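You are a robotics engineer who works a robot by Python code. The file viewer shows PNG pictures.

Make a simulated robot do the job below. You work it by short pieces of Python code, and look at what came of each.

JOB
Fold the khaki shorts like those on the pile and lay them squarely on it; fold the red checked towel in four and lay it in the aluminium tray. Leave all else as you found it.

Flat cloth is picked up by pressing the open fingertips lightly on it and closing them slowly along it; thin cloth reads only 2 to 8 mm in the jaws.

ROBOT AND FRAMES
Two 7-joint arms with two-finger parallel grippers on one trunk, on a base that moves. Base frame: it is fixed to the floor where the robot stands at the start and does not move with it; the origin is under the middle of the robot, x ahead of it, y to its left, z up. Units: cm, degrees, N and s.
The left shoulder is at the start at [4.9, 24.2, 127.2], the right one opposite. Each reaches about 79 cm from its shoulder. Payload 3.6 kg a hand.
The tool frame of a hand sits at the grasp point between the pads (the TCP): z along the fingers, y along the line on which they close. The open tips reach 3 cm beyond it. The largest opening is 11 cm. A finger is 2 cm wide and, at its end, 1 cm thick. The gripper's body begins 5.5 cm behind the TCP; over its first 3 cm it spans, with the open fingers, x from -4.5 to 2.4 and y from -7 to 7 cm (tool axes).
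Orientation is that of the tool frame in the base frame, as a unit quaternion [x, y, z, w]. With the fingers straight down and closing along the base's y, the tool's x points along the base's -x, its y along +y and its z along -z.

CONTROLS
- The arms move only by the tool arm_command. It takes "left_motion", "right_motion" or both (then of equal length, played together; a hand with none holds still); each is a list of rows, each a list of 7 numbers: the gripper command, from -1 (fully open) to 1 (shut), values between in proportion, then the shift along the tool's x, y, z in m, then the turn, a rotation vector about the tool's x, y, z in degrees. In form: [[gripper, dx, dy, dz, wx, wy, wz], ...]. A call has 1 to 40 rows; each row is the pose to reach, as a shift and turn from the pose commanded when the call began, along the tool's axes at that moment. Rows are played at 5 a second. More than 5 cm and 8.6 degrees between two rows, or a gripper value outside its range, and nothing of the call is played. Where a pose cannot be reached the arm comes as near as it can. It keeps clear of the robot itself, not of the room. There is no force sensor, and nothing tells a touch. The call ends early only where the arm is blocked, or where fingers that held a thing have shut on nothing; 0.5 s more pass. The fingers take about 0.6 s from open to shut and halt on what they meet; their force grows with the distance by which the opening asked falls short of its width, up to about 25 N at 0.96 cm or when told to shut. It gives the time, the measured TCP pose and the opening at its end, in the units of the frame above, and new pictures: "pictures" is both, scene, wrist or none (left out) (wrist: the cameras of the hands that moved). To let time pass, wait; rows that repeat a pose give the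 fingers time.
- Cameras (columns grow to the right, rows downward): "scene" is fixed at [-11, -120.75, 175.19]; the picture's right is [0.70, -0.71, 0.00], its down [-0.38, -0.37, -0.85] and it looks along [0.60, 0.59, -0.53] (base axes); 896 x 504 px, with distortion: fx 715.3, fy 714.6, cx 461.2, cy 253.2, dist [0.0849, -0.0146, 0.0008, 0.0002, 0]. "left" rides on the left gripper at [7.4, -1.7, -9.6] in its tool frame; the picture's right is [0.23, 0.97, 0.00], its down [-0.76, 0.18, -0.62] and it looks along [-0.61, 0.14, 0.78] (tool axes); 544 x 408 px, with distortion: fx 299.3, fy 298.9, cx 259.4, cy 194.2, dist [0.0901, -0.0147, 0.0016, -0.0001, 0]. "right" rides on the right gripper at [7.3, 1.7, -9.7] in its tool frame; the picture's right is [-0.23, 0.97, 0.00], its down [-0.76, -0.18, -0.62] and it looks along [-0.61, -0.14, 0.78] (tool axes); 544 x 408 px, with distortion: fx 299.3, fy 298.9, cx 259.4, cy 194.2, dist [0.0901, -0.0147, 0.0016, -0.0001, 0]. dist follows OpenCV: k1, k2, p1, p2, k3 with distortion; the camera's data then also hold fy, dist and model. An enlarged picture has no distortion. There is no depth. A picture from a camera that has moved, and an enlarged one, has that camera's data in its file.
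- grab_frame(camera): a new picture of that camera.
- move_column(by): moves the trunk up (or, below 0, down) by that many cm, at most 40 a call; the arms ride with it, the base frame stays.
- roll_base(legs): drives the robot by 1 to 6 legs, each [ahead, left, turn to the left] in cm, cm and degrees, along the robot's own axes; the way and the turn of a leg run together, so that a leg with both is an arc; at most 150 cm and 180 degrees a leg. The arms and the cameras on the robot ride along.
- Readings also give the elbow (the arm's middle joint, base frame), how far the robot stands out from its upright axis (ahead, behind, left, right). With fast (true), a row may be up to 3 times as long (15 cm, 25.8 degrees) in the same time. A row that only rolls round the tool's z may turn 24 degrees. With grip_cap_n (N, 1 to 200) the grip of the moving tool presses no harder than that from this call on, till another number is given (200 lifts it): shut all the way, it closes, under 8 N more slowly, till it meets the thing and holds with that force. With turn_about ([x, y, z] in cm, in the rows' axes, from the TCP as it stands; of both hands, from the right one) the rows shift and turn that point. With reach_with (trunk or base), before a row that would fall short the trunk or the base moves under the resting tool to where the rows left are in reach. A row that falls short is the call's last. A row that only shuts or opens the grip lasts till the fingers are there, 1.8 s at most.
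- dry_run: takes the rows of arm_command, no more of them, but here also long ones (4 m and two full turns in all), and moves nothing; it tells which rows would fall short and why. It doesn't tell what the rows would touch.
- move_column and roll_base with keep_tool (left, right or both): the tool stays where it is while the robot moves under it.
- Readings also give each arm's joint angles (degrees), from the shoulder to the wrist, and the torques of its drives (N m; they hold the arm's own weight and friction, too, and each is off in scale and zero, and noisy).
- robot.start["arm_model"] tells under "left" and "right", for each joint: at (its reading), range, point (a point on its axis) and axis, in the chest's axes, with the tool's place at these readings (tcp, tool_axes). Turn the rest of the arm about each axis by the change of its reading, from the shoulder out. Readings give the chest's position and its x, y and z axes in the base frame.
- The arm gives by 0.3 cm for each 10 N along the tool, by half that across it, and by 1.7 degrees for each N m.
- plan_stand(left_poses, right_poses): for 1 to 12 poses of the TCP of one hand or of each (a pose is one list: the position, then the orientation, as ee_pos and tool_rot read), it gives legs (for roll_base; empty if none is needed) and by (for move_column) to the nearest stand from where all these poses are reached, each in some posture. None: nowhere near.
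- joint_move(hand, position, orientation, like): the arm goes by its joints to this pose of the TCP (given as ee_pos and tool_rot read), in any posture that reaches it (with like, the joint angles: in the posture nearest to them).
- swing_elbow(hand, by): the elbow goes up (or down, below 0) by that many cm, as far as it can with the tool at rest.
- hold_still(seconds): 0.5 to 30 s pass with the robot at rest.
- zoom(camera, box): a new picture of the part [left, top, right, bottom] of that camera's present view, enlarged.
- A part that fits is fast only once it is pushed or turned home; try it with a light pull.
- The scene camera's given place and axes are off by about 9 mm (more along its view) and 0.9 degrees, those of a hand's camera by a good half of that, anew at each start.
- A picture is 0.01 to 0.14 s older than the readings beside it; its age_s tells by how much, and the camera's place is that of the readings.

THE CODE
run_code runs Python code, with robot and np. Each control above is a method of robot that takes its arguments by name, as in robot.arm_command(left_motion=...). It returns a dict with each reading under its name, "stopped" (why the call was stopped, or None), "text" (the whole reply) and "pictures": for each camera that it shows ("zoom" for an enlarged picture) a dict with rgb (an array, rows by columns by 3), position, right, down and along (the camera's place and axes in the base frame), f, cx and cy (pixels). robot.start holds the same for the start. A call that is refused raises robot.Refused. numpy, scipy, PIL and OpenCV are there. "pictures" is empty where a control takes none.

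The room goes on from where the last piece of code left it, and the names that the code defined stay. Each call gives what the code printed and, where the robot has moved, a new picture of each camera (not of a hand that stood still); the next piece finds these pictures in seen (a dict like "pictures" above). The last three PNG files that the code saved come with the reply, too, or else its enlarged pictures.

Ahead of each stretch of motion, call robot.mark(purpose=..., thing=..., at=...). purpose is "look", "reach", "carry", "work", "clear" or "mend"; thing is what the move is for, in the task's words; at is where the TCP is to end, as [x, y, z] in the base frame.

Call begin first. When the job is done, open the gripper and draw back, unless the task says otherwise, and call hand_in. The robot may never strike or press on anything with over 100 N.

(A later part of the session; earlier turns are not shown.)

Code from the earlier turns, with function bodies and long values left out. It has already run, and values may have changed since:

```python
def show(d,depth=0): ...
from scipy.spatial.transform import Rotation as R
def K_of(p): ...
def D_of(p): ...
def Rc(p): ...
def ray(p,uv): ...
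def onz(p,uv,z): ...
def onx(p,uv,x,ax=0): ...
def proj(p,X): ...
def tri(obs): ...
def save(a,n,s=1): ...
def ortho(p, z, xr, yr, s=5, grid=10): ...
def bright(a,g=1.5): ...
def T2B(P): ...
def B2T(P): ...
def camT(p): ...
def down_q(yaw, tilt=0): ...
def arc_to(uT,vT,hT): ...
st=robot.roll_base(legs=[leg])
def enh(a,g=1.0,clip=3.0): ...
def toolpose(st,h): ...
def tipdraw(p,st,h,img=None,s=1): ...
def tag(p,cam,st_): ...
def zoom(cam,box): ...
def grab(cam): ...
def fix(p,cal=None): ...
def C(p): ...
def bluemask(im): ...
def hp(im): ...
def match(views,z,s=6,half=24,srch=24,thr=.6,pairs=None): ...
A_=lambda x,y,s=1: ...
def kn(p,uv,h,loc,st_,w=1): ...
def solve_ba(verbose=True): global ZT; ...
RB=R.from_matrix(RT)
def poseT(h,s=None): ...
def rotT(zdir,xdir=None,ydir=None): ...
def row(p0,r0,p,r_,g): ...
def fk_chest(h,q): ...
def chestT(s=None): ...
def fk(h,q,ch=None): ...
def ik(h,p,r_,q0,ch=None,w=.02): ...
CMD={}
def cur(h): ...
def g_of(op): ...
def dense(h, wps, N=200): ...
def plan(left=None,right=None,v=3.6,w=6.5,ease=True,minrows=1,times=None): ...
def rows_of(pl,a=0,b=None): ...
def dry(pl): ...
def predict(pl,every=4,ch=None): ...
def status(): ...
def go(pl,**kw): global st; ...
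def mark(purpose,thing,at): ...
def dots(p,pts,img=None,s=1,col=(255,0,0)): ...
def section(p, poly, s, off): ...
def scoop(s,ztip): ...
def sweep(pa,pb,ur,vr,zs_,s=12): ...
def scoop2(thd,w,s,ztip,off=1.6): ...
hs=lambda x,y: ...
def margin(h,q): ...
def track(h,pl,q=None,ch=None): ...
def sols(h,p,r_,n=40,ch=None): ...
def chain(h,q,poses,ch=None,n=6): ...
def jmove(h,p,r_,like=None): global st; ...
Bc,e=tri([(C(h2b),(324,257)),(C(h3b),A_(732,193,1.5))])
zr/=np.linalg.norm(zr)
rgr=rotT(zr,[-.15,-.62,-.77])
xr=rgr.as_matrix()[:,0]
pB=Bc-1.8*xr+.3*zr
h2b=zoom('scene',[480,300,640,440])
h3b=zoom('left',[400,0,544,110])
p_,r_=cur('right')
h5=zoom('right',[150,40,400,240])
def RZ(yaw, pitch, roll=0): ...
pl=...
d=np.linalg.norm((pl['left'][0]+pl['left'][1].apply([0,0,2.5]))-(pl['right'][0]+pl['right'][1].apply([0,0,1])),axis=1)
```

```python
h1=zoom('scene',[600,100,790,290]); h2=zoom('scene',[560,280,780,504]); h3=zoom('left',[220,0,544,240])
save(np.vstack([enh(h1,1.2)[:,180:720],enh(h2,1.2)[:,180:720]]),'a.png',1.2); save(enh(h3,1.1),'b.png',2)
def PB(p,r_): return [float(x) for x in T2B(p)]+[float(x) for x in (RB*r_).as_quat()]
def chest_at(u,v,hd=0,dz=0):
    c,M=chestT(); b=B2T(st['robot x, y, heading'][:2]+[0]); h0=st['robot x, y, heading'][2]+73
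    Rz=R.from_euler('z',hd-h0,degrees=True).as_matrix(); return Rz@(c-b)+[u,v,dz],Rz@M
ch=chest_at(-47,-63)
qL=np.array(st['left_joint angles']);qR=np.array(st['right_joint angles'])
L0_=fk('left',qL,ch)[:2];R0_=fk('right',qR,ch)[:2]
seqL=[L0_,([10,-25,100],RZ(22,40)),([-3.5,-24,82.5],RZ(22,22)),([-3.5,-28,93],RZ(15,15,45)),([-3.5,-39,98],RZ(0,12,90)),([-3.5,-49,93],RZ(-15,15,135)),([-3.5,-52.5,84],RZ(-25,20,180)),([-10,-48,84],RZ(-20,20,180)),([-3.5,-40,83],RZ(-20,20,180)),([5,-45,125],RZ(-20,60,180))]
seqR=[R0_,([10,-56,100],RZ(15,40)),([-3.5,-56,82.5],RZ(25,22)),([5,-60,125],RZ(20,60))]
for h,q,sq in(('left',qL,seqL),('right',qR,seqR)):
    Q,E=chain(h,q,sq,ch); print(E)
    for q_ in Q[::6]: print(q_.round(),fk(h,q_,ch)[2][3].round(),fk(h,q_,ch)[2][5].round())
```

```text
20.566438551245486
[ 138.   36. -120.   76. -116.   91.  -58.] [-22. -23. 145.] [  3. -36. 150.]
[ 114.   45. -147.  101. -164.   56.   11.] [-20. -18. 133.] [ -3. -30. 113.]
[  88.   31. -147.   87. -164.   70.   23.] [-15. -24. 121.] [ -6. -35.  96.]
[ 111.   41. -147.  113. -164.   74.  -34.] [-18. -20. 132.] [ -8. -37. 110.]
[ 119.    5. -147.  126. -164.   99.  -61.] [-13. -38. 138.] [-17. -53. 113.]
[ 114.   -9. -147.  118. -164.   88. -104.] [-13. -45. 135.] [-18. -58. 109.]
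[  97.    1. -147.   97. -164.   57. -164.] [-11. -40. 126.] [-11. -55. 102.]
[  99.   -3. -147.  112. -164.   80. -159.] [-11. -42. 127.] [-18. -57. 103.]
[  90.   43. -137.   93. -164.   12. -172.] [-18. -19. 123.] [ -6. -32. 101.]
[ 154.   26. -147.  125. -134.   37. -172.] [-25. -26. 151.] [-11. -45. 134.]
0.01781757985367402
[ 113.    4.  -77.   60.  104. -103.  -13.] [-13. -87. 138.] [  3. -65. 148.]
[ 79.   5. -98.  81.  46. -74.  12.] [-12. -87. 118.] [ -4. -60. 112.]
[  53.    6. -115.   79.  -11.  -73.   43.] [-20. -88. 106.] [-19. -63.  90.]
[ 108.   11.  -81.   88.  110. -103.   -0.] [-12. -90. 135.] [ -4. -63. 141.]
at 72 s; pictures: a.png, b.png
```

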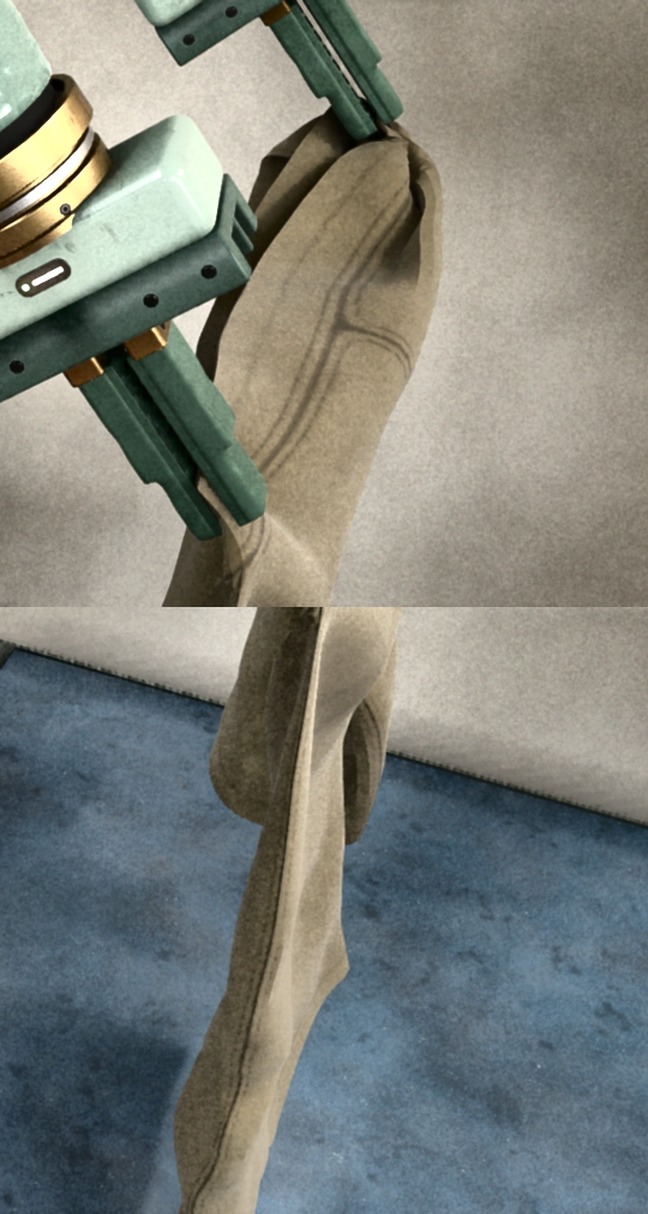

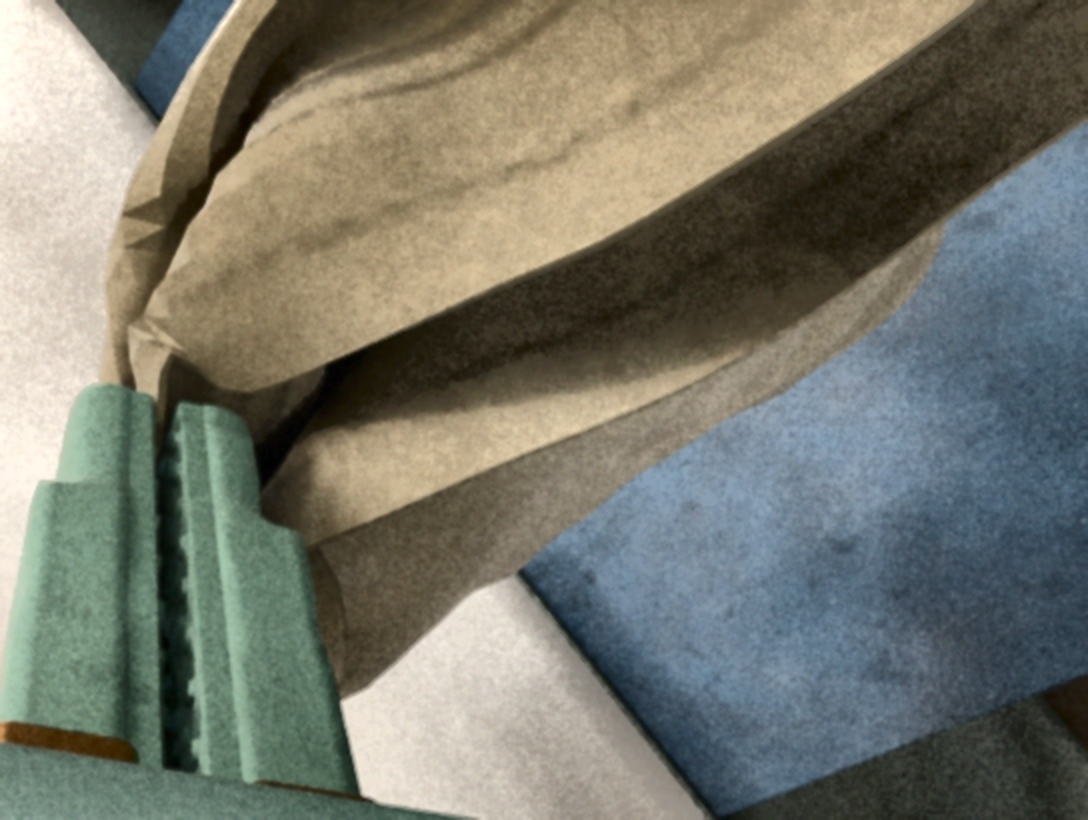

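```python
seqL2=[([-9,-29,84],RZ(22,22)),([-3.5,-26,82.5],RZ(22,22)),([-3.5,-29,91],RZ(15,15,45)),([-3.5,-39,96],RZ(0,12,90)),([-3.5,-49,92],RZ(-15,15,135)),([-3.5,-52.5,84],RZ(-25,20,180)),([-10,-48,84],RZ(-20,20,180)),([-3.5,-40,83],RZ(-20,20,180)),([5,-45,125],RZ(-20,60,180))]
res=[]
for q in sols('left',np.array(seqL2[0][0]),seqL2[0][1],n=24,ch=ch):
    Q,E=chain('left',q,seqL2,ch,n=4); el=np.array([fk('left',x,ch)[2][3] for x in Q])
    print(q.round(),'E %.1f'%E,'mg %.0f'%min(margin('left',x) for x in Q),'elbow vmax %.0f'%el[:,1].max(),Q[20].round(),Q[-1].round())
```

```text
[  42.   55. -105.  108.  113.  103.    6.] E 11.0 mg 0 elbow vmax -13 [  66.   29. -133.   99.  116.   78. -162.] [ 155.   28. -147.  105.  135.  -46.  -49.]
[  9.  53. -63. 108. 110.  86.  -2.] E 11.0 mg 0 elbow vmax -13 [  47.   38. -105.   98.  115.   60. -172.] [ 155.   28. -147.  105.  135.  -46.  -49.]
[  32.   56.  -93.  108.   -8.  -98. -116.] E 40.7 mg 0 elbow vmax -13 [  97.  -23. -147.  131.  114. -164. -172.] [ 128.  -20. -147.  144.  114. -164. -172.]
[  42.   55. -106.  108.   -2. -104. -108.] E 40.7 mg 0 elbow vmax -14 [  97.  -23. -147.  131.  114. -164. -172.] [ 128.  -20. -147.  144.  114. -164. -172.]
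[  38.   55. -100.  108.   -5. -101. -112.] E 40.7 mg 0 elbow vmax -13 [  97.  -23. -147.  131.  114. -164. -172.] [ 128.  -20. -147.  144.  114. -164. -172.]
[  22.   55.  -80.  108.  -14.  -93. -123.] E 40.7 mg 0 elbow vmax -13 [  97.  -23. -147.  131.  114. -164. -172.] [ 128.  -20. -147.  144.  114. -164. -172.]
[  44.   54. -108.  108.   -1. -104. -108.] E 40.7 mg 0 elbow vmax -14 [  97.  -23. -147.  131.  114. -164. -172.] [ 128.  -20. -147.  144.  114. -164. -172.]
[  47.   54. -112.  108.    1. -106. -105.] E 40.7 mg 0 elbow vmax -14 [  97.  -23. -147.  131.  114. -164. -172.] [ 128.  -20. -147.  144.  114. -164. -172.]
[  48.   54. -113.  108.    1. -106. -104.] E 40.7 mg 0 elbow vmax -14 [  97.  -23. -147.  131.  114. -164. -172.] [ 128.  -20. -147.  144.  114. -164. -172.]
[  49.   53. -115.  108.    3. -107. -103.] E 40.7 mg 0 elbow vmax -15 [  97.  -23. -147.  131.  114. -164. -172.] [ 128.  -20. -147.  144.  114. -164. -172.]
[  -2.   48.  -47.  108.  -27.  -77. -142.] E 40.7 mg 0 elbow vmax -13 [  97.  -23. -147.  131.  114. -164. -172.] [ 128.  -20. -147.  144.  114. -164. -172.]
[  -4.   46.  -44.  108.  -29.  -75. -145.] E 40.7 mg 0 elbow vmax -13 [  97.  -23. -147.  131.  114. -164. -172.] [ 128.  -20. -147.  144.  114. -164. -172.]
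[-21.  -5.  10. 108. 139.  21. -56.] E 11.0 mg 0 elbow vmax -15 [  46.   38. -104.   98.  114.   60. -172.] [ 155.   28. -147.  105.  135.  -46.  -49.]
[-18. -15.  18. 108.  -3. -16.  95.] E 0.1 mg 8 elbow vmax -13 [ 14.  34. -59.  99. -41. -33.   4.] [  98.   44.  -68.  105.  115. -110.  -14.]
[-17. -19.  22. 108.  13. -16.  76.] E 0.1 mg 4 elbow vmax -14 [  8.  30. -51.  99. -39. -28.  -7.] [  94.   42.  -62.  105.  115. -115.  -12.]
[-15. -21.  25. 108.  22. -17.  65.] E 0.1 mg 2 elbow vmax -14 [  5.  28. -46.  99. -37. -25. -16.] [  92.   41.  -59.  105.  115. -118.  -11.]
[-14. -23.  27. 108.  29. -18.  57.] E 0.1 mg 0 elbow vmax -15 [  3.  26. -42.  99. -33. -22. -23.] [  90.   40.  -57.  105.  115. -120.  -10.]
[ -14.  -23.   27.  108. -160.   18. -132.] E 20.6 mg 0 elbow vmax -14 [  95.   11. -142.   97. -164.   48. -172.] [ 154.   26. -147.  125. -134.   37. -172.]
[-14. -23.  27. 108.  29. -18.  57.] E 0.1 mg 0 elbow vmax -15 [  3.  26. -42.  99. -33. -22. -23.] [  90.   40.  -57.  105.  115. -120.  -10.]
[-14. -23.  27. 108.  29. -18.  57.] E 0.1 mg 0 elbow vmax -15 [  3.  26. -42.  99. -33. -22. -23.] [  90.   40.  -57.  105.  115. -120.  -10.]
[ -15.  -22.   25.  108. -164.   17. -126.] E 20.6 mg 0 elbow vmax -14 [  95.   11. -142.   97. -164.   48. -172.] [ 154.   26. -147.  125. -134.   37. -172.]
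at 72 s; pictures: none, as the robot has not moved
```

```python
qL=np.array(st['left_joint angles']);qR=np.array(st['right_joint angles'])
seqL=[poseT('left'),([26,-36,121],RZ(5,40,-30)),([18,-44,122],RZ(-5,25,-70)),([17,-50,125],RZ(-10,15,-90)),([25,-52,125],RZ(-10,15,-90)),([26,-50,130],RZ(-10,15,-45)),([26,-50,136],RZ(-10,15,0)),([24,-46,136],RZ(-5,45,-60)),([22,-44,133],RZ(0,70,-90))]
seqR=[poseT('right'),([27,-54,143],RZ(10,30,-50)),([27,-54,143],RZ(10,30,-50)),([27,-54,143],RZ(10,30,-50)),([27,-54,143],RZ(10,30,-50)),([26,-65,131],RZ(15,25,0)),([24,-55,119],RZ(10,15,80)),([24,-60,127],RZ(10,40,30)),([22,-60,133],RZ(10,65,0))]
for h,q,sq in(('left',qL,seqL),('right',qR,seqR)):
    Q,E=chain(h,q,sq); print(E)
    for q_ in Q[::6]: print(q_.round(),fk(h,q_)[2][3].round(),fk(h,q_)[2][5].round())
```

```text
0.8081038621267393
[ 138.   36. -120.   76. -116.   91.  -58.] [ -8. -15. 145.] [ 17. -28. 150.]
[ 121.   38. -113.  106. -144.   77.    2.] [ -4. -13. 138.] [ 12. -37. 133.]
[ 137.   27. -129.  128. -164.   77.   76.] [ -5. -19. 145.] [  1. -43. 130.]
[ 158.   -4. -146.  127. -164.   63.  137.] [-12. -35. 154.] [ -1. -47. 130.]
[ 147.   -3. -147.  109. -164.   55.  131.] [ -7. -34. 150.] [  7. -49. 130.]
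[ 152.    2. -147.  107. -159.   47.   81.] [ -9. -31. 152.] [  8. -47. 135.]
[ 159.    2. -147.  103. -145.   38.   29.] [-12. -31. 154.] [  8. -47. 141.]
[ 154.   13. -134.   89.  -84.   56.   14.] [-11. -26. 153.] [ 11. -45. 149.]
[ 148.   10. -135.   74.  -68.   82.   18.] [ -8. -27. 151.] [ 16. -44. 151.]
0.010100998741651473
[ 113.    4.  -77.   60.  104. -103.  -13.] [  2. -78. 138.] [ 18. -57. 148.]
[118.   9. -75.  74.  87. -96. -55.] [  0. -81. 140.] [ 11. -57. 153.]
[118.   9. -75.  74.  87. -96. -55.] [  0. -81. 140.] [ 11. -57. 153.]
[118.   9. -75.  74.  87. -96. -55.] [  0. -81. 140.] [ 11. -57. 153.]
[118.   9. -75.  74.  87. -96. -55.] [  0. -81. 140.] [ 11. -57. 153.]
[ 98.  35. -72. 107.  69. -85.  -7.] [ -1. -95. 130.] [  9. -69. 139.]
[ 63.  14. -62. 108.  26. -96.  79.] [ -1. -84. 112.] [  6. -58. 124.]
[  88.   19.  -59.  101.   81. -116.   34.] [  2. -87. 125.] [ 10. -63. 139.]
[ 106.   12.  -61.   75.  123. -137.   10.] [  2. -83. 135.] [ 14. -61. 150.]
at 72 s; pictures: none, as the robot has not moved
```

```python
L=[([27,-32,124],RZ(8,45,-10),1),([26,-41,117],RZ(-5,40,-25),1),([25.5,-41.5,117],RZ(-6,39,-28),g_of(5)),([19,-41,121],RZ(-15,30,-55),g_of(8)),([14,-46,125],RZ(-20,18,-88),g_of(9))]
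Rr=[([28.5,-54.5,139],RZ(10,42,-25)),([28,-54,143],RZ(10,28,-55)),([28,-54,143],RZ(10,28,-55)),([28,-54,143],RZ(10,28,-55)),([28,-54,143],RZ(10,28,-55))]
pl=plan(left=L,right=Rr,v=2.8,times=[0,0,3,0,0])
d=np.linalg.norm((pl['left'][0]+pl['left'][1].apply([0,0,2.5]))-(pl['right'][0]+pl['right'][1].apply([0,0,1])),axis=1); print(d)
dry(pl); predict({'left':pl['left']},3)
```

```text
[31.42 30.3  29.16 28.4  27.96 27.78 27.81 28.14 28.78 29.49 29.95 29.91 29.81 29.75 29.66 29.05 28.19 27.42 26.87 26.29 25.63 24.9  24.15 23.59
 23.33]
25 rows: left hand would fall short: row 22, 23, 24, 25 (row 22: joint 5 at its end (1 is at the shoulder); short by 1.6 cm and 6.0 degrees; another posture of the arm reaches the last pose; with reach_with the robot looks for a place from which the rows are in reach)
left 0 [ 138.   36. -119.   78. -116.   90.  -56.] elbow [ -8. -14. 144.] err 0.0 0.0
left 3 [ 132.   40. -117.   93. -124.   81.  -39.] elbow [ -7. -13. 142.] err 0.0 0.0
left 6 [ 125.   39. -115.  101. -133.   74.  -23.] elbow [ -5. -13. 139.] err 0.0 0.0
left 9 [ 117.   35. -113.  105. -144.   71.   -7.] elbow [ -3. -15. 137.] err 0.0 0.0
left 12 [ 114.   35. -112.  107. -149.   70.    0.] elbow [ -2. -15. 135.] err 0.0 0.0
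left 15 [ 112.   39. -108.  113. -154.   70.   10.] elbow [ -3. -13. 134.] err 0.0 0.0
left 18 [ 111.   49. -102.  128. -162.   74.   28.] elbow [ -6.  -9. 133.] err 0.0 0.0
left 21 [ 129.   45. -117.  135. -164.   68.   63.] elbow [ -8. -10. 140.] err 0.3 1.6
left 24 [ 140.   36. -124.  136. -164.   67.   88.] elbow [ -8. -14. 145.] err 0.9 4.4
at 76 s; pictures: scene
```

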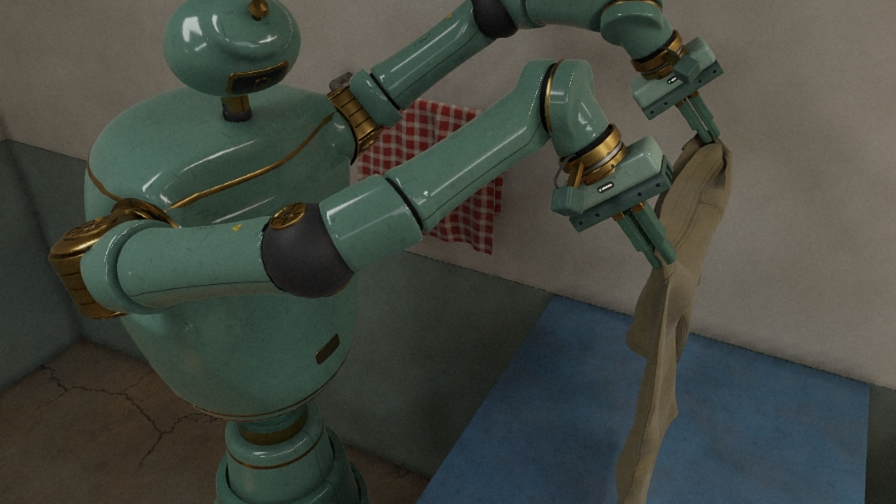

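```python
ch=chest_at(-33,-70)
def report(h,q,sq,ch,n=4,full=False):
    Q,E=chain(h,q,sq,ch,n=n); el=np.array([fk(h,x,ch)[2][3] for x in Q])
    print(q.round(),'E %.1f'%E,'mg %.0f'%min(margin(h,x) for x in Q),'elb v %.0f..%.0f z %.0f'%(el[:,1].min(),el[:,1].max(),el[:,2].min()),'end',Q[-1].round(),'maxstep %.0f'%np.abs(np.diff(Q,axis=0)).max())
    if full:
        for x in Q[::n]: print('   ',x.round(),fk(h,x,ch)[2][3].round())
    return Q,E
for roll0,roll1,roll2 in((-90,0,-90),(-90,0,90),(90,180,90),(90,0,90),(90,0,-90)):
    print(roll0,roll1,roll2)
    sq=[([17,-59,126],RZ(-12,12,roll0)),([26,-61,125],RZ(-12,12,roll0)),([26,-61,136],RZ(-10,10,roll1)),([26,-58,135],RZ(-5,45,(roll1+roll2*2)/3)),([26,-64,132],RZ(0,75,roll2)),([6,-68,108],RZ(0,90,roll2)),([26,-65,88],RZ(0,90,roll2))]
    seen_=[]
    for q in sols('left',np.array(sq[0][0]),sq[0][1],n=14,ch=ch):
        if any(np.abs(q-s).max()<25 for s in seen_): continue
        seen_.append(q); report('left',q,sq,ch,3)
```

```text
-90 0 -90
[ 42.   5. -24. 134. 143. 110. -16.] E 4.2 mg 0 elb v -55..-38 z 104 end [ 67. -16. -21.  15. 164.  92.  -6.] maxstep 51
[  76.   39.  -64.  134.   46. -102.  -80.] E 0.8 mg 2 elb v -55..-28 z 117 end [  75.  -11.  -98.   14.  112.  -82. -129.] maxstep 51
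[-43. 147.  51. 134.  43. -80. -37.] E 24.5 mg 0 elb v -31..-30 z 134 end [ -66.  147.   42.  102.  106.  -37. -109.] maxstep 34
[ 152.   17. -147.  134.   37.  -72.  -17.] E 0.8 mg 0 elb v -55..-38 z 117 end [  79.  -13. -132.   14.  146.  -77. -132.] maxstep 52
-90 0 90
[ 42.   7. -25. 134. 144. 110. -15.] E 10.9 mg 0 elb v -58..-38 z 104 end [  72.  -20.  -20.    2.  164.   80. -172.] maxstep 71
[  48.   17.  -33.  134.   39. -109. -112.] E 14.7 mg 0 elb v -54..-31 z 107 end [  80.  -11. -128.   19.  -83.   76. -172.] maxstep 103
[  78.   40.  -66.  134.   46. -101.  -79.] E 14.7 mg 0 elb v -54..-28 z 118 end [  80.  -11. -128.   19.  -83.   76. -172.] maxstep 103
[-43. 147.  51. 134.  43. -80. -37.] E 24.5 mg 0 elb v -31..-30 z 134 end [ -66.  147.   42.  102.  -93.   36. -127.] maxstep 162
[ 33. -23. -10. 134. 136. 105. -45.] E 10.9 mg 0 elb v -58..-40 z 103 end [  72.  -20.  -20.    2.  164.   80. -172.] maxstep 71
90 180 90
[  44.    9.  -27.  134.   36. -110.   60.] E 0.8 mg 10 elb v -55..-35 z 105 end [ 72. -11. -74.  15.  90. -86.  52.] maxstep 51
[ 84.  42. -73. 134.  46. -99. 106.] E 0.8 mg 10 elb v -55..-27 z 117 end [  76.  -12. -103.   14.  117.  -81.   51.] maxstep 52
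[ 119.   41. -110.  134.   45.  -88.  128.] E 0.8 mg 1 elb v -55..-27 z 117 end [  79.  -13. -132.   14.  145.  -77.   48.] maxstep 52
[  33.  -23.  -10.  134.   22. -105.   21.] E 8.9 mg 0 elb v -58..-41 z 103 end [ 71. -12. -65.  15.  81. -88.  52.] maxstep 70
90 0 90
[ 111.   43. -101.  134.   46.  -91.  123.] E 0.8 mg 0 elb v -55..-27 z 115 end [ 73. -11. -78.  15.  94. -86.  52.] maxstep 51
[  63.   33.  -50.  134.   44. -105.   89.] E 0.8 mg 0 elb v -55..-31 z 112 end [ 71. -12. -64.  15.  80. -88.  52.] maxstep 51
[  35.  -14.  -14.  134.   26. -107.   32.] E 8.9 mg 0 elb v -58..-41 z 103 end [ 71. -12. -65.  15.  81. -88.  52.] maxstep 70
[-61. 139.  70. 134.  45. -88. 128.] E 24.5 mg 0 elb v -31..-27 z 134 end [-66. 147.  42. 102. 106. -37.  71.] maxstep 27
[  81.   41.  -69.  134.  164.  100. -139.] E 10.9 mg 0 elb v -58..-27 z 108 end [  72.  -20.  -20.    2.  164.   80. -172.] maxstep 71
90 0 -90
[  82.   41.  -71.  134.   46. -100.  104.] E 26.7 mg 0 elb v -58..-27 z 117 end [  89.  -23.  147.   42. -105.  -55.  172.] maxstep 134
[  43.    9.  -27.  134.   36. -110.   59.] E 26.7 mg 0 elb v -58..-42 z 105 end [  89.  -23.  147.   42. -105.  -55.  172.] maxstep 134
[  58.   29.  -44.  134.  155.  107. -165.] E 4.2 mg 0 elb v -55..-33 z 109 end [ 67. -16. -21.  15. 164.  92.  -6.] maxstep 51
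[-43. 147.  51. 134.  43. -81. 142.] E 28.3 mg 0 elb v -31..-30 z 134 end [-66. 147.  29.  99. 164. -10. 172.] maxstep 46
[  33.  -23.  -10.  134.   22. -105.   21.] E 26.7 mg 0 elb v -58..-56 z 103 end [  89.  -23.  147.   42. -105.  -55.  172.] maxstep 134
at 76 s; pictures: none, as the robot has not moved
```

```python
def roll(legs,**kw):
    global st
    st=robot.roll_base(legs=legs,**kw); CMD.clear(); print('stopped',st['stopped'])
mark('work','khaki shorts, fold leg on leg',[28,-66,143])
roll([arc_to(-33,-70,0)]); status()
L=[([27,-47,124],RZ(12,47,-5),1),([26,-53,117],RZ(5,45,-10),1),([25.5,-53.3,117],RZ(5,45,-10),g_of(5)),([14,-50,120],RZ(5,45,0),g_of(9))]
Rr=[([28.5,-68,139],RZ(10,42,-25)),([28,-65,143],RZ(10,28,-55)),([28,-65,143],RZ(10,28,-55)),([28,-65,143],RZ(10,28,-55))]
pl=plan(left=L,right=Rr,v=2.8,times=[0,0,3,0])
d=np.linalg.norm((pl['left'][0]+pl['left'][1].apply([0,0,2.5]))-(pl['right'][0]+pl['right'][1].apply([0,0,1])),axis=1); print(d)
dry(pl); predict({'left':pl['left']},3)
```

```text
stopped None
left p [ 27.82 -38.74 134.97] z [ 0.56  0.25 -0.79] x [ 0.41 -0.91  0.01] open 0.22 elbow [ -8. -30. 145.] q [ 138.   36. -120.   76. -116.   91.  -58.] dev None
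right p [ 28.86 -70.23 133.45] z [ 0.6   0.1  -0.79] x [ 0.17 -0.98  0.  ] open 0.38 elbow [  1. -94. 138.] q [ 113.    4.  -77.   60.  104. -103.  -13.] dev None
base [-33.16 -70.11] hd 0.1 chest [-30.23 -70.06 127.4 ] bow 4.7 [-38.7, 37.6] [65.0, 29.0, 48.0, 31.0] t 78.8
[31.23 29.78 28.3  27.33 26.82 26.68 26.9  27.49 28.38 29.28 29.81 29.8  29.76 29.74 29.74 29.69 29.79 30.26 30.97 31.42]
20 rows: every row is in reach
left 0 [ 138.   36. -119.   78. -116.   90.  -55.] elbow [ -8. -30. 144.] err 0.0 0.0
left 3 [ 132.   38. -118.   91. -123.   83.  -40.] elbow [ -7. -29. 142.] err 0.0 0.0
left 6 [ 126.   37. -117.   99. -131.   77.  -28.] elbow [ -5. -29. 140.] err 0.0 0.0
left 9 [ 120.   34. -117.  102. -138.   75.  -17.] elbow [ -3. -31. 138.] err 0.0 0.0
left 12 [ 119.   33. -117.  104. -140.   74.  -15.] elbow [ -3. -31. 138.] err 0.0 0.0
left 15 [ 122.   35. -118.  109. -141.   76.  -16.] elbow [ -4. -30. 138.] err 0.0 0.0
left 18 [ 132.   45. -121.  129. -142.   83.  -18.] elbow [ -8. -26. 141.] err 0.0 0.0
left 19 [ 134.   46. -121.  131. -142.   84.  -19.] elbow [ -9. -25. 141.] err 0.0 0.0
at 79 s; pictures: scene, right, left
```

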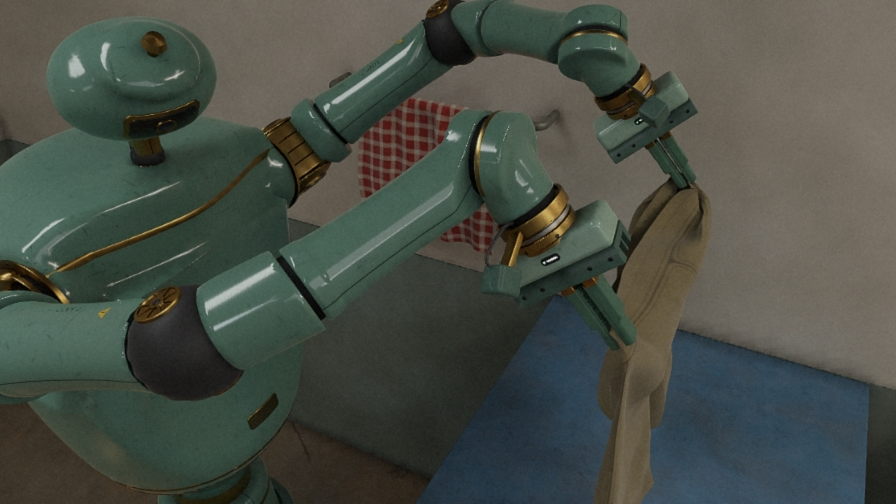

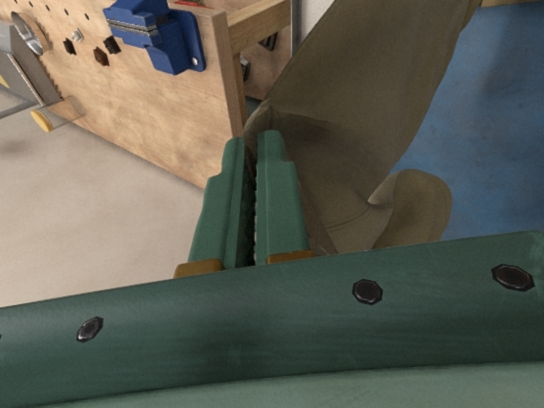

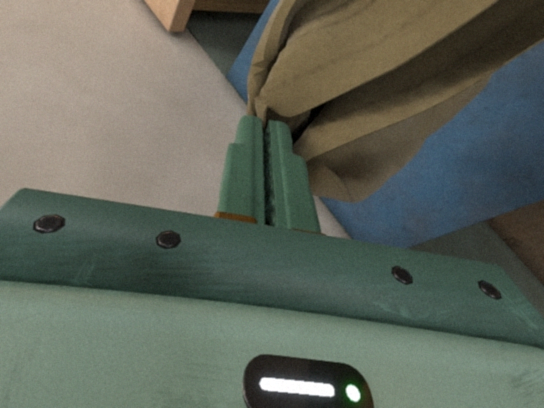

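```python
L=[([27,-47,127],RZ(12,47,-5),1),([26.5,-54,121],RZ(5,45,-10),1),([26,-54.3,121],RZ(5,45,-10),g_of(5)),([15,-50,122],RZ(5,45,0),g_of(9))]
rB=RZ(10,28,-55)
Rr=[([28.5,-68,141],RZ(10,42,-25)),([28,-65,147],rB),([28,-65,147],rB),([28,-65,147],rB)]
pl=plan(left=L,right=Rr,v=2.8,times=[0,0,3,0])
if dry(pl): go(pl)
status()
```

```text
19 rows: every row is in reach
left p [ 15.01 -50.03 122.  ] z [ 0.7   0.06 -0.71] x [ 0.09 -1.   -0.  ] open 9.0 elbow [-10. -25. 142.] q [ 136.   46. -120.  128. -138.   83.  -22.] dev [ 0.01 -0.03  0.  ]
right p [ 27.99 -65.12 146.96] z [ 0.87  0.15 -0.47] x [ 0.48 -0.5   0.72] open 0.36 elbow [ -1. -90. 142.] q [122.  -2. -73.  57.  84. -92. -67.] dev [-0.01 -0.12 -0.04]
base [-33.16 -70.11] hd 0.1 chest [-30.25 -70.13 127.49] bow 4.6 [-38.7, 37.6] [65.0, 29.0, 52.0, 30.0] t 87.6
at 88 s; pictures: scene, right, left
```

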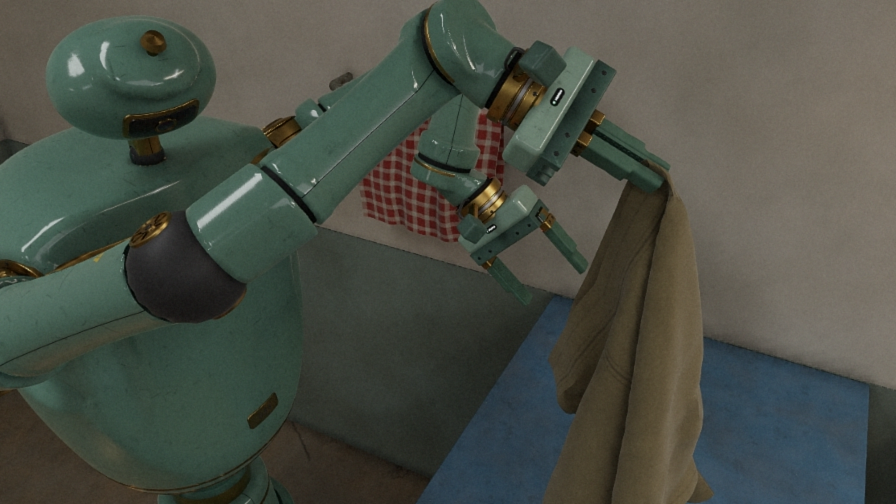

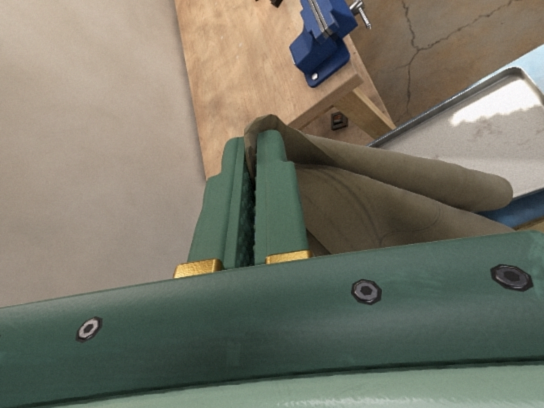

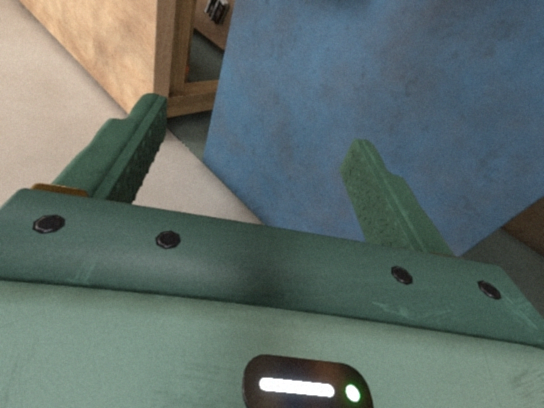

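```python
pw=np.array([15,-58,127.]); rw=RZ(-15,12,90)
q0=np.array(st['left_joint angles'])
for seed in([60,30,-50,134,40,-105,90],[84,42,-73,134,46,-99,106],[110,42,-100,134,46,-91,123]):
    q,e,ea=ik('left',pw,rw,np.array(seed,float)); F=[fk('left',q0+(q-q0)*t) for t in np.linspace(0,1,9)]
    print(q.round(),round(e,2),[f[0].round().tolist() for f in F],[f[2][3].round().tolist() for f in F[::2]])
h1=zoom('scene',[520,160,740,504]); save(enh(h1,1.2),'a.png',1.6)
```

```text
[  62.   36.  -46.  139.   49. -105.   87.] 0.01 [[15.0, -50.0, 122.0], [9.0, -61.0, 119.0], [2.0, -70.0, 122.0], [-2.0, -74.0, 129.0], [-1.0, -75.0, 137.0], [4.0, -72.0, 141.0], [10.0, -67.0, 140.0], [14.0, -63.0, 135.0], [15.0, -58.0, 127.0]] [[-10.0, -25.0, 142.0], [-5.0, -27.0, 136.0], [-3.0, -28.0, 130.0], [-3.0, -29.0, 122.0], [-5.0, -29.0, 115.0]]
[ 85.  47. -71. 139.  48. -96. 104.] 0.01 [[15.0, -50.0, 122.0], [10.0, -59.0, 119.0], [4.0, -66.0, 121.0], [1.0, -71.0, 126.0], [1.0, -73.0, 133.0], [5.0, -71.0, 137.0], [10.0, -67.0, 137.0], [14.0, -63.0, 133.0], [15.0, -58.0, 127.0]] [[-10.0, -25.0, 142.0], [-7.0, -25.0, 138.0], [-5.0, -25.0, 134.0], [-5.0, -25.0, 129.0], [-5.0, -25.0, 124.0]]
[ 112.   48. -100.  139.   46.  -87.  119.] 0.01 [[15.0, -50.0, 122.0], [10.0, -57.0, 119.0], [5.0, -64.0, 120.0], [2.0, -69.0, 124.0], [2.0, -71.0, 129.0], [6.0, -71.0, 133.0], [10.0, -68.0, 134.0], [14.0, -63.0, 132.0], [15.0, -58.0, 127.0]] [[-10.0, -25.0, 142.0], [-9.0, -25.0, 140.0], [-8.0, -25.0, 138.0], [-7.0, -25.0, 136.0], [-6.0, -25.0, 134.0]]
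at 91 s; pictures: a.png
```

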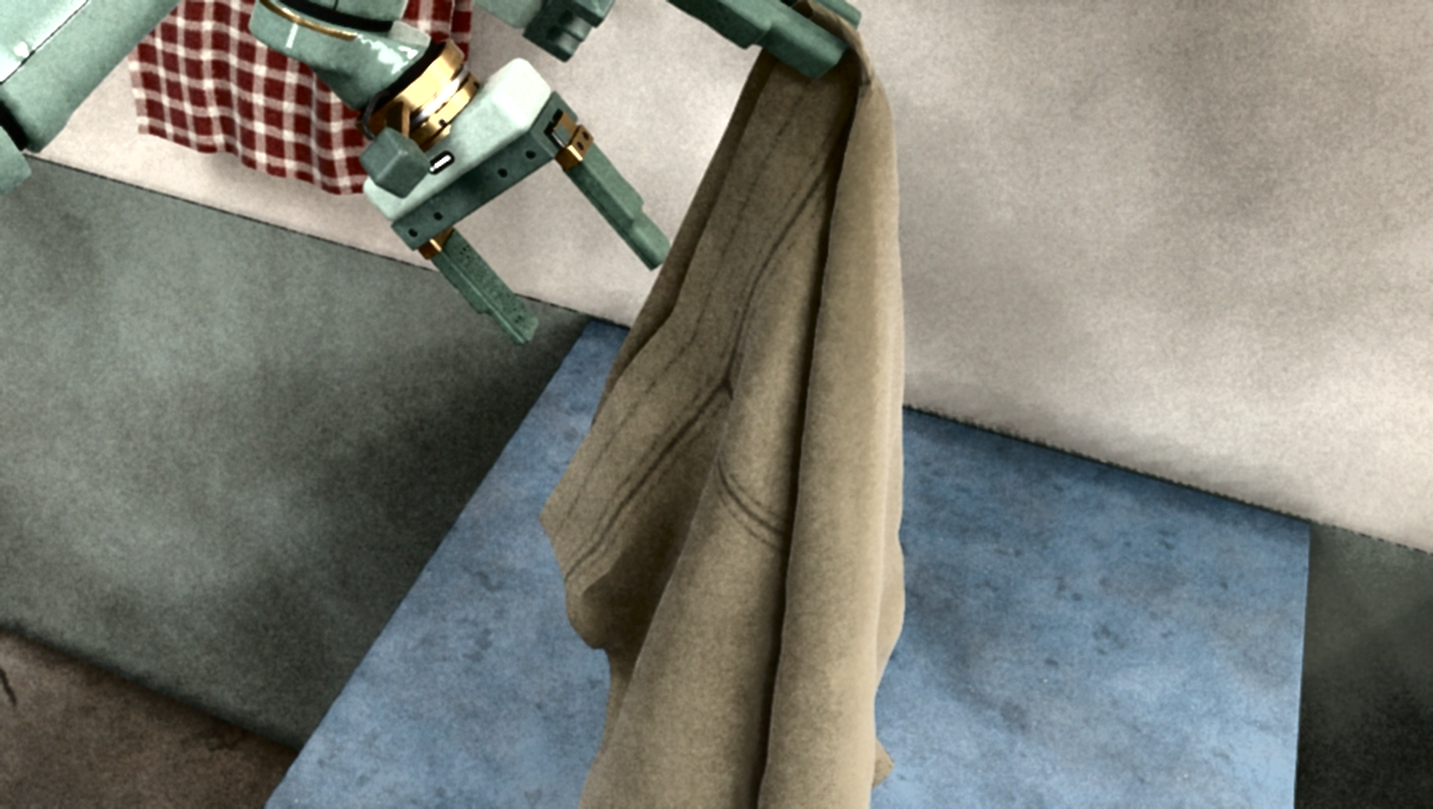

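```python
def onsphere(p,uv,c,rad):
    c_=C(p);d=ray(c_,[uv])[0];o=c_['position'];b=(c-o)@d;disc=b*b-((c-o)@(c-o)-rad*rad); s=np.sqrt(max(disc,0)); return o+d*(b+s),o+d*(b-s)
pr,rr_=poseT('right')
print('T',onsphere(h1,A_(728,385,1.6),pr+rr_.apply([0,0,3.4]),16.6))
print('edge mid',onsphere(h1,A_(668,325,1.6),pr+rr_.apply([0,0,-.4]),16.6))
print('A',onsphere(h1,A_(540,518,1.6),pr+rr_.apply([0,0,-.4]),35))
print('Aseam',onsphere(h1,A_(567,575,1.6),pr+rr_.apply([0,0,3.4]),35))
```

```text
T (array([ 28.34, -65.58, 129.01]), array([ 31.62, -80.59, 140.96]))
edge mid (array([ 25.24, -64.87, 130.72]), array([ 29.62, -81.15, 143.05]))
A (array([ 18.62, -61.24, 113.56]), array([ 32.42, -99.58, 151.49]))
Aseam (array([ 20.86, -62.87, 111.9 ]), array([ 32.96, -99.26, 149.86]))
at 91 s; pictures: none, as the robot has not moved
```

```python
pw=np.array([15.5,-61,133.5]); rw=RZ(-17,21,90)
q,e,ea=ik('left',pw,rw,np.array([80,42,-65,134,46,-99,100.])); F=[fk('left',q0+(q-q0)*t) for t in np.linspace(0,1,9)]
print(q.round(),round(e,2),[f[0].round().tolist() for f in F],[f[2][3].round().tolist() for f in F[::2]])
mark('reach','khaki shorts, middle of the waistband',[25,-65,130.5])
jmove('left',pw,rw,q); status()
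h1=zoom('scene',[540,170,720,400]); h3=zoom('left',[100,0,440,240])
save(enh(h1,1.2),'a.png',1.6); save(enh(h3,1.2),'b.png',2)
```

```text
[  95.   37.  -62.  129.   76. -106.   99.] 0.04 [[15.0, -50.0, 122.0], [10.0, -60.0, 120.0], [4.0, -69.0, 124.0], [1.0, -74.0, 132.0], [2.0, -75.0, 140.0], [7.0, -72.0, 145.0], [13.0, -69.0, 144.0], [16.0, -65.0, 139.0], [16.0, -61.0, 133.0]] [[-10.0, -25.0, 142.0], [-7.0, -26.0, 139.0], [-5.0, -28.0, 136.0], [-3.0, -28.0, 133.0], [-2.0, -29.0, 129.0]]
None
left p [ 15.53 -60.95 133.52] z [ 0.89 -0.27 -0.36] x [-0.34  0.1  -0.93] open 9.0 elbow [ -5. -27. 137.] q [116.  42. -85. 128.  74. -89. 105.] dev None
right p [ 27.97 -65.1  146.98] z [ 0.87  0.15 -0.47] x [ 0.48 -0.5   0.72] open 0.36 elbow [ -1. -90. 142.] q [122.  -2. -73.  57.  84. -92. -67.] dev [-0.03 -0.1  -0.02]
base [-33.16 -70.11] hd 0.1 chest [-30.24 -70.11 127.42] bow 4.7 [-38.7, 37.6] [65.0, 29.0, 49.0, 30.0] t 96.2
at 97 s; pictures: scene, left, a.png, b.png
```

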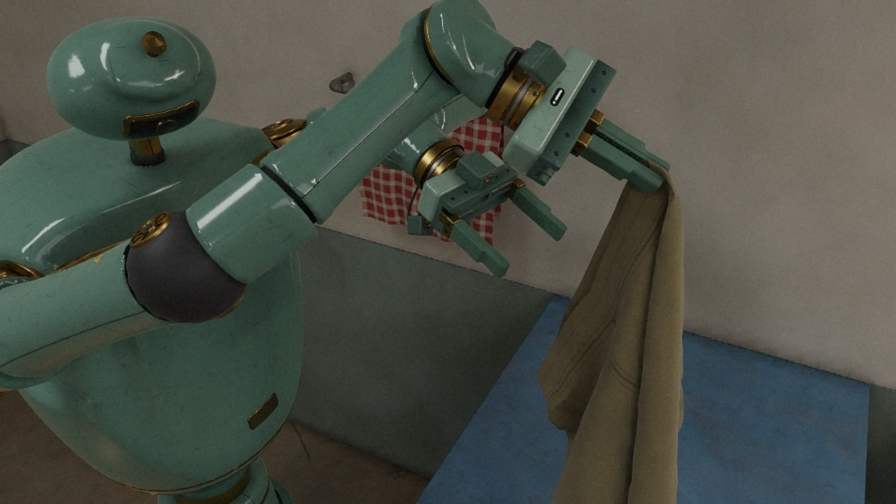

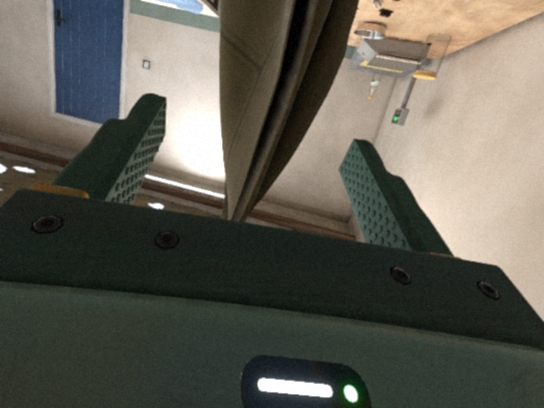

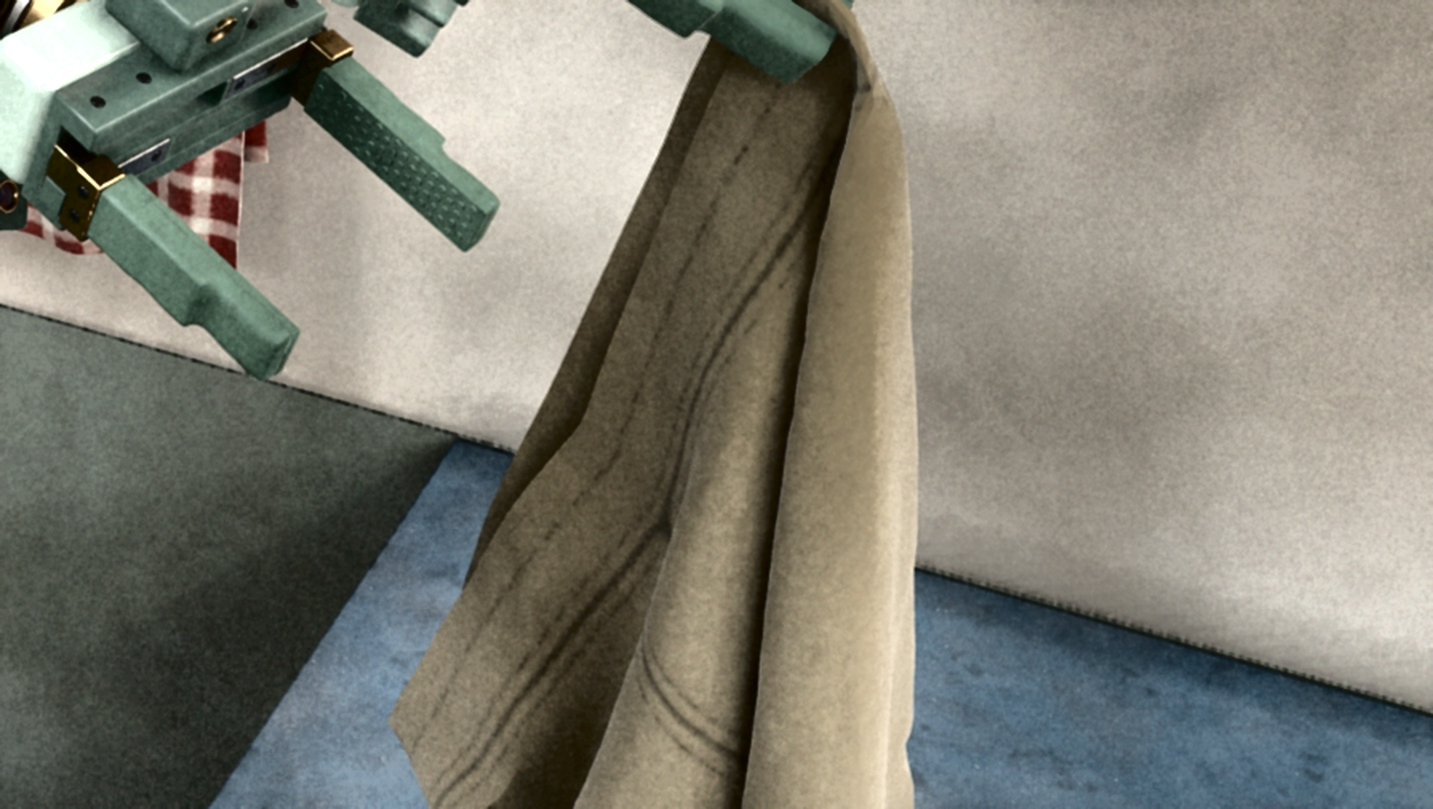

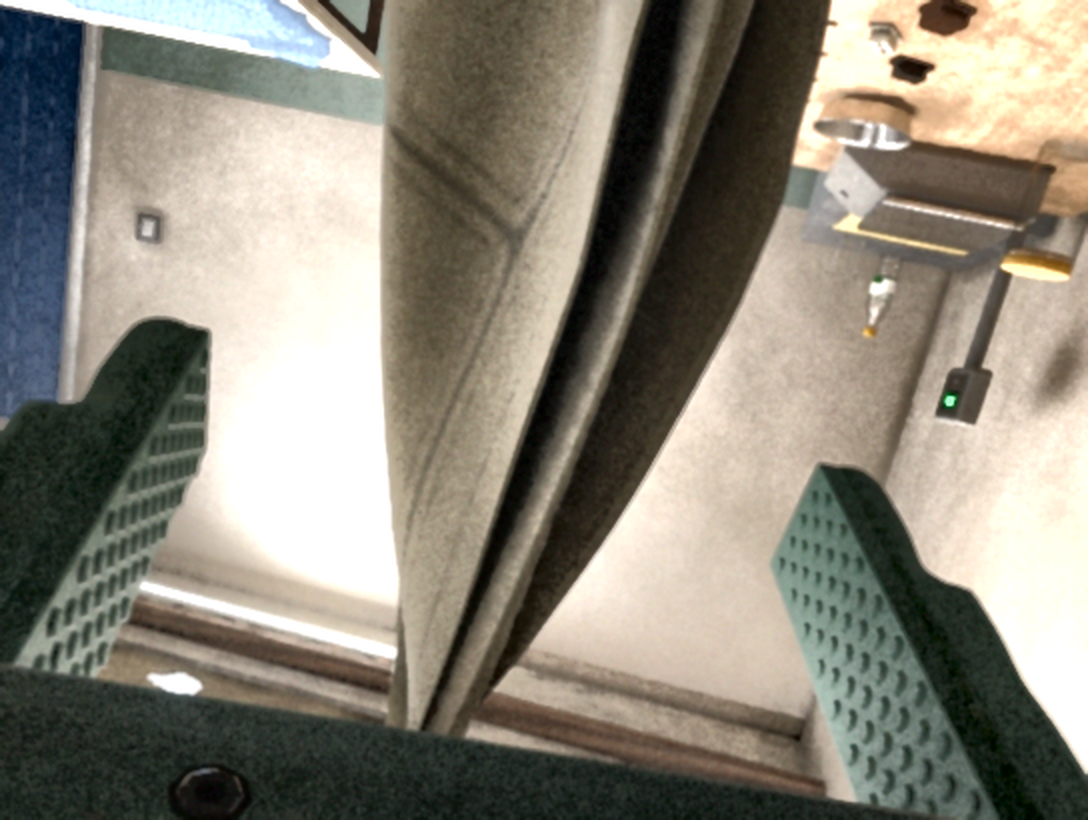

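```python
Tj,e=tri([(C(h1),A_(663,528,1.6)),(C(h3),A_(512,240,2))]); print(Tj,e)
def curve3(pa,polya,sa,pb,polyb,sb):
    ub=(np.array(polyb,float)+.5)/sb-.5; ub=np.vstack([np.linspace(ub[i],ub[i+1],40) for i in range(len(ub)-1)]); out=[]
    for a_ in polya:
        best=min((tri([(C(pa),A_(*a_,sa)),(C(pb),u)]) for u in ub),key=lambda t:t[1][0]); out.append(best[0]); print(best[0],round(best[1][0],2))
    return np.array(out)
Ed=curve3(h1,[(670,180),(630,300),(585,420),(530,487),(480,555)],1.6,h3,[(645,0),(605,150),(575,280),(520,440),(465,600),(420,730)],2)
Ed2=curve3(h1,[(620,230),(570,345),(520,450),(485,525)],1.6,h3,[(760,0),(690,160),(630,320),(570,460),(510,600),(462,735)],2)
```

```text
[ 28.24 -64.83 128.77] [0.02193035070308431, 0.021930350703123973]
[ 27.01 -64.2  139.94] 0.01
[ 26.14 -63.52 135.41] 0.01
[ 25.03 -62.72 130.29] 0.0
[ 23.44 -62.35 126.96] 0.01
[ 22.39 -62.52 124.64] 0.62
[ 25.38 -62.56 136.99] 0.01
[ 24.   -61.53 131.95] 0.01
[ 22.5  -60.63 126.93] 0.01
[ 21.89 -60.64 124.43] 0.69
at 97 s; pictures: none, as the robot has not moved
```

```python
rc=RZ(-27,20,92); zc_=rc.as_matrix()[:,2]; pc=np.array([24.4,-62.0,130.2])+.5*zc_
pl=plan(left=[(pc-zc_*6,RZ(-23,20.5,91),g_of(8)),(pc,rc,g_of(7))],v=2.2)
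if dry(pl): go(pl)
status()
h1=zoom('scene',[540,230,700,380]); h3=zoom('left',[100,0,440,240])
save(enh(h1,1.2),'a.png',1.4); save(enh(h3,1.2),'b.png',2)
```

```text
7 rows: every row is in reach
left p [ 24.83 -62.37 130.  ] z [ 0.83 -0.43 -0.34] x [-0.29  0.19 -0.94] open 6.96 elbow [ -3. -28. 132.] q [104.  40. -84. 110.  61. -61.  75.] dev [ 0.01 -0.15 -0.03]
right p [ 27.98 -65.12 146.98] z [ 0.87  0.15 -0.47] x [ 0.48 -0.5   0.72] open 0.36 elbow [ -1. -90. 142.] q [122.  -2. -73.  57.  84. -92. -67.] dev [-0.02 -0.12 -0.02]
base [-33.16 -70.11] hd 0.1 chest [-30.23 -70.12 127.42] bow 4.7 [-38.7, 37.6] [65.0, 29.0, 48.0, 30.0] t 102.6
at 103 s; pictures: scene, left, a.png, b.png
```

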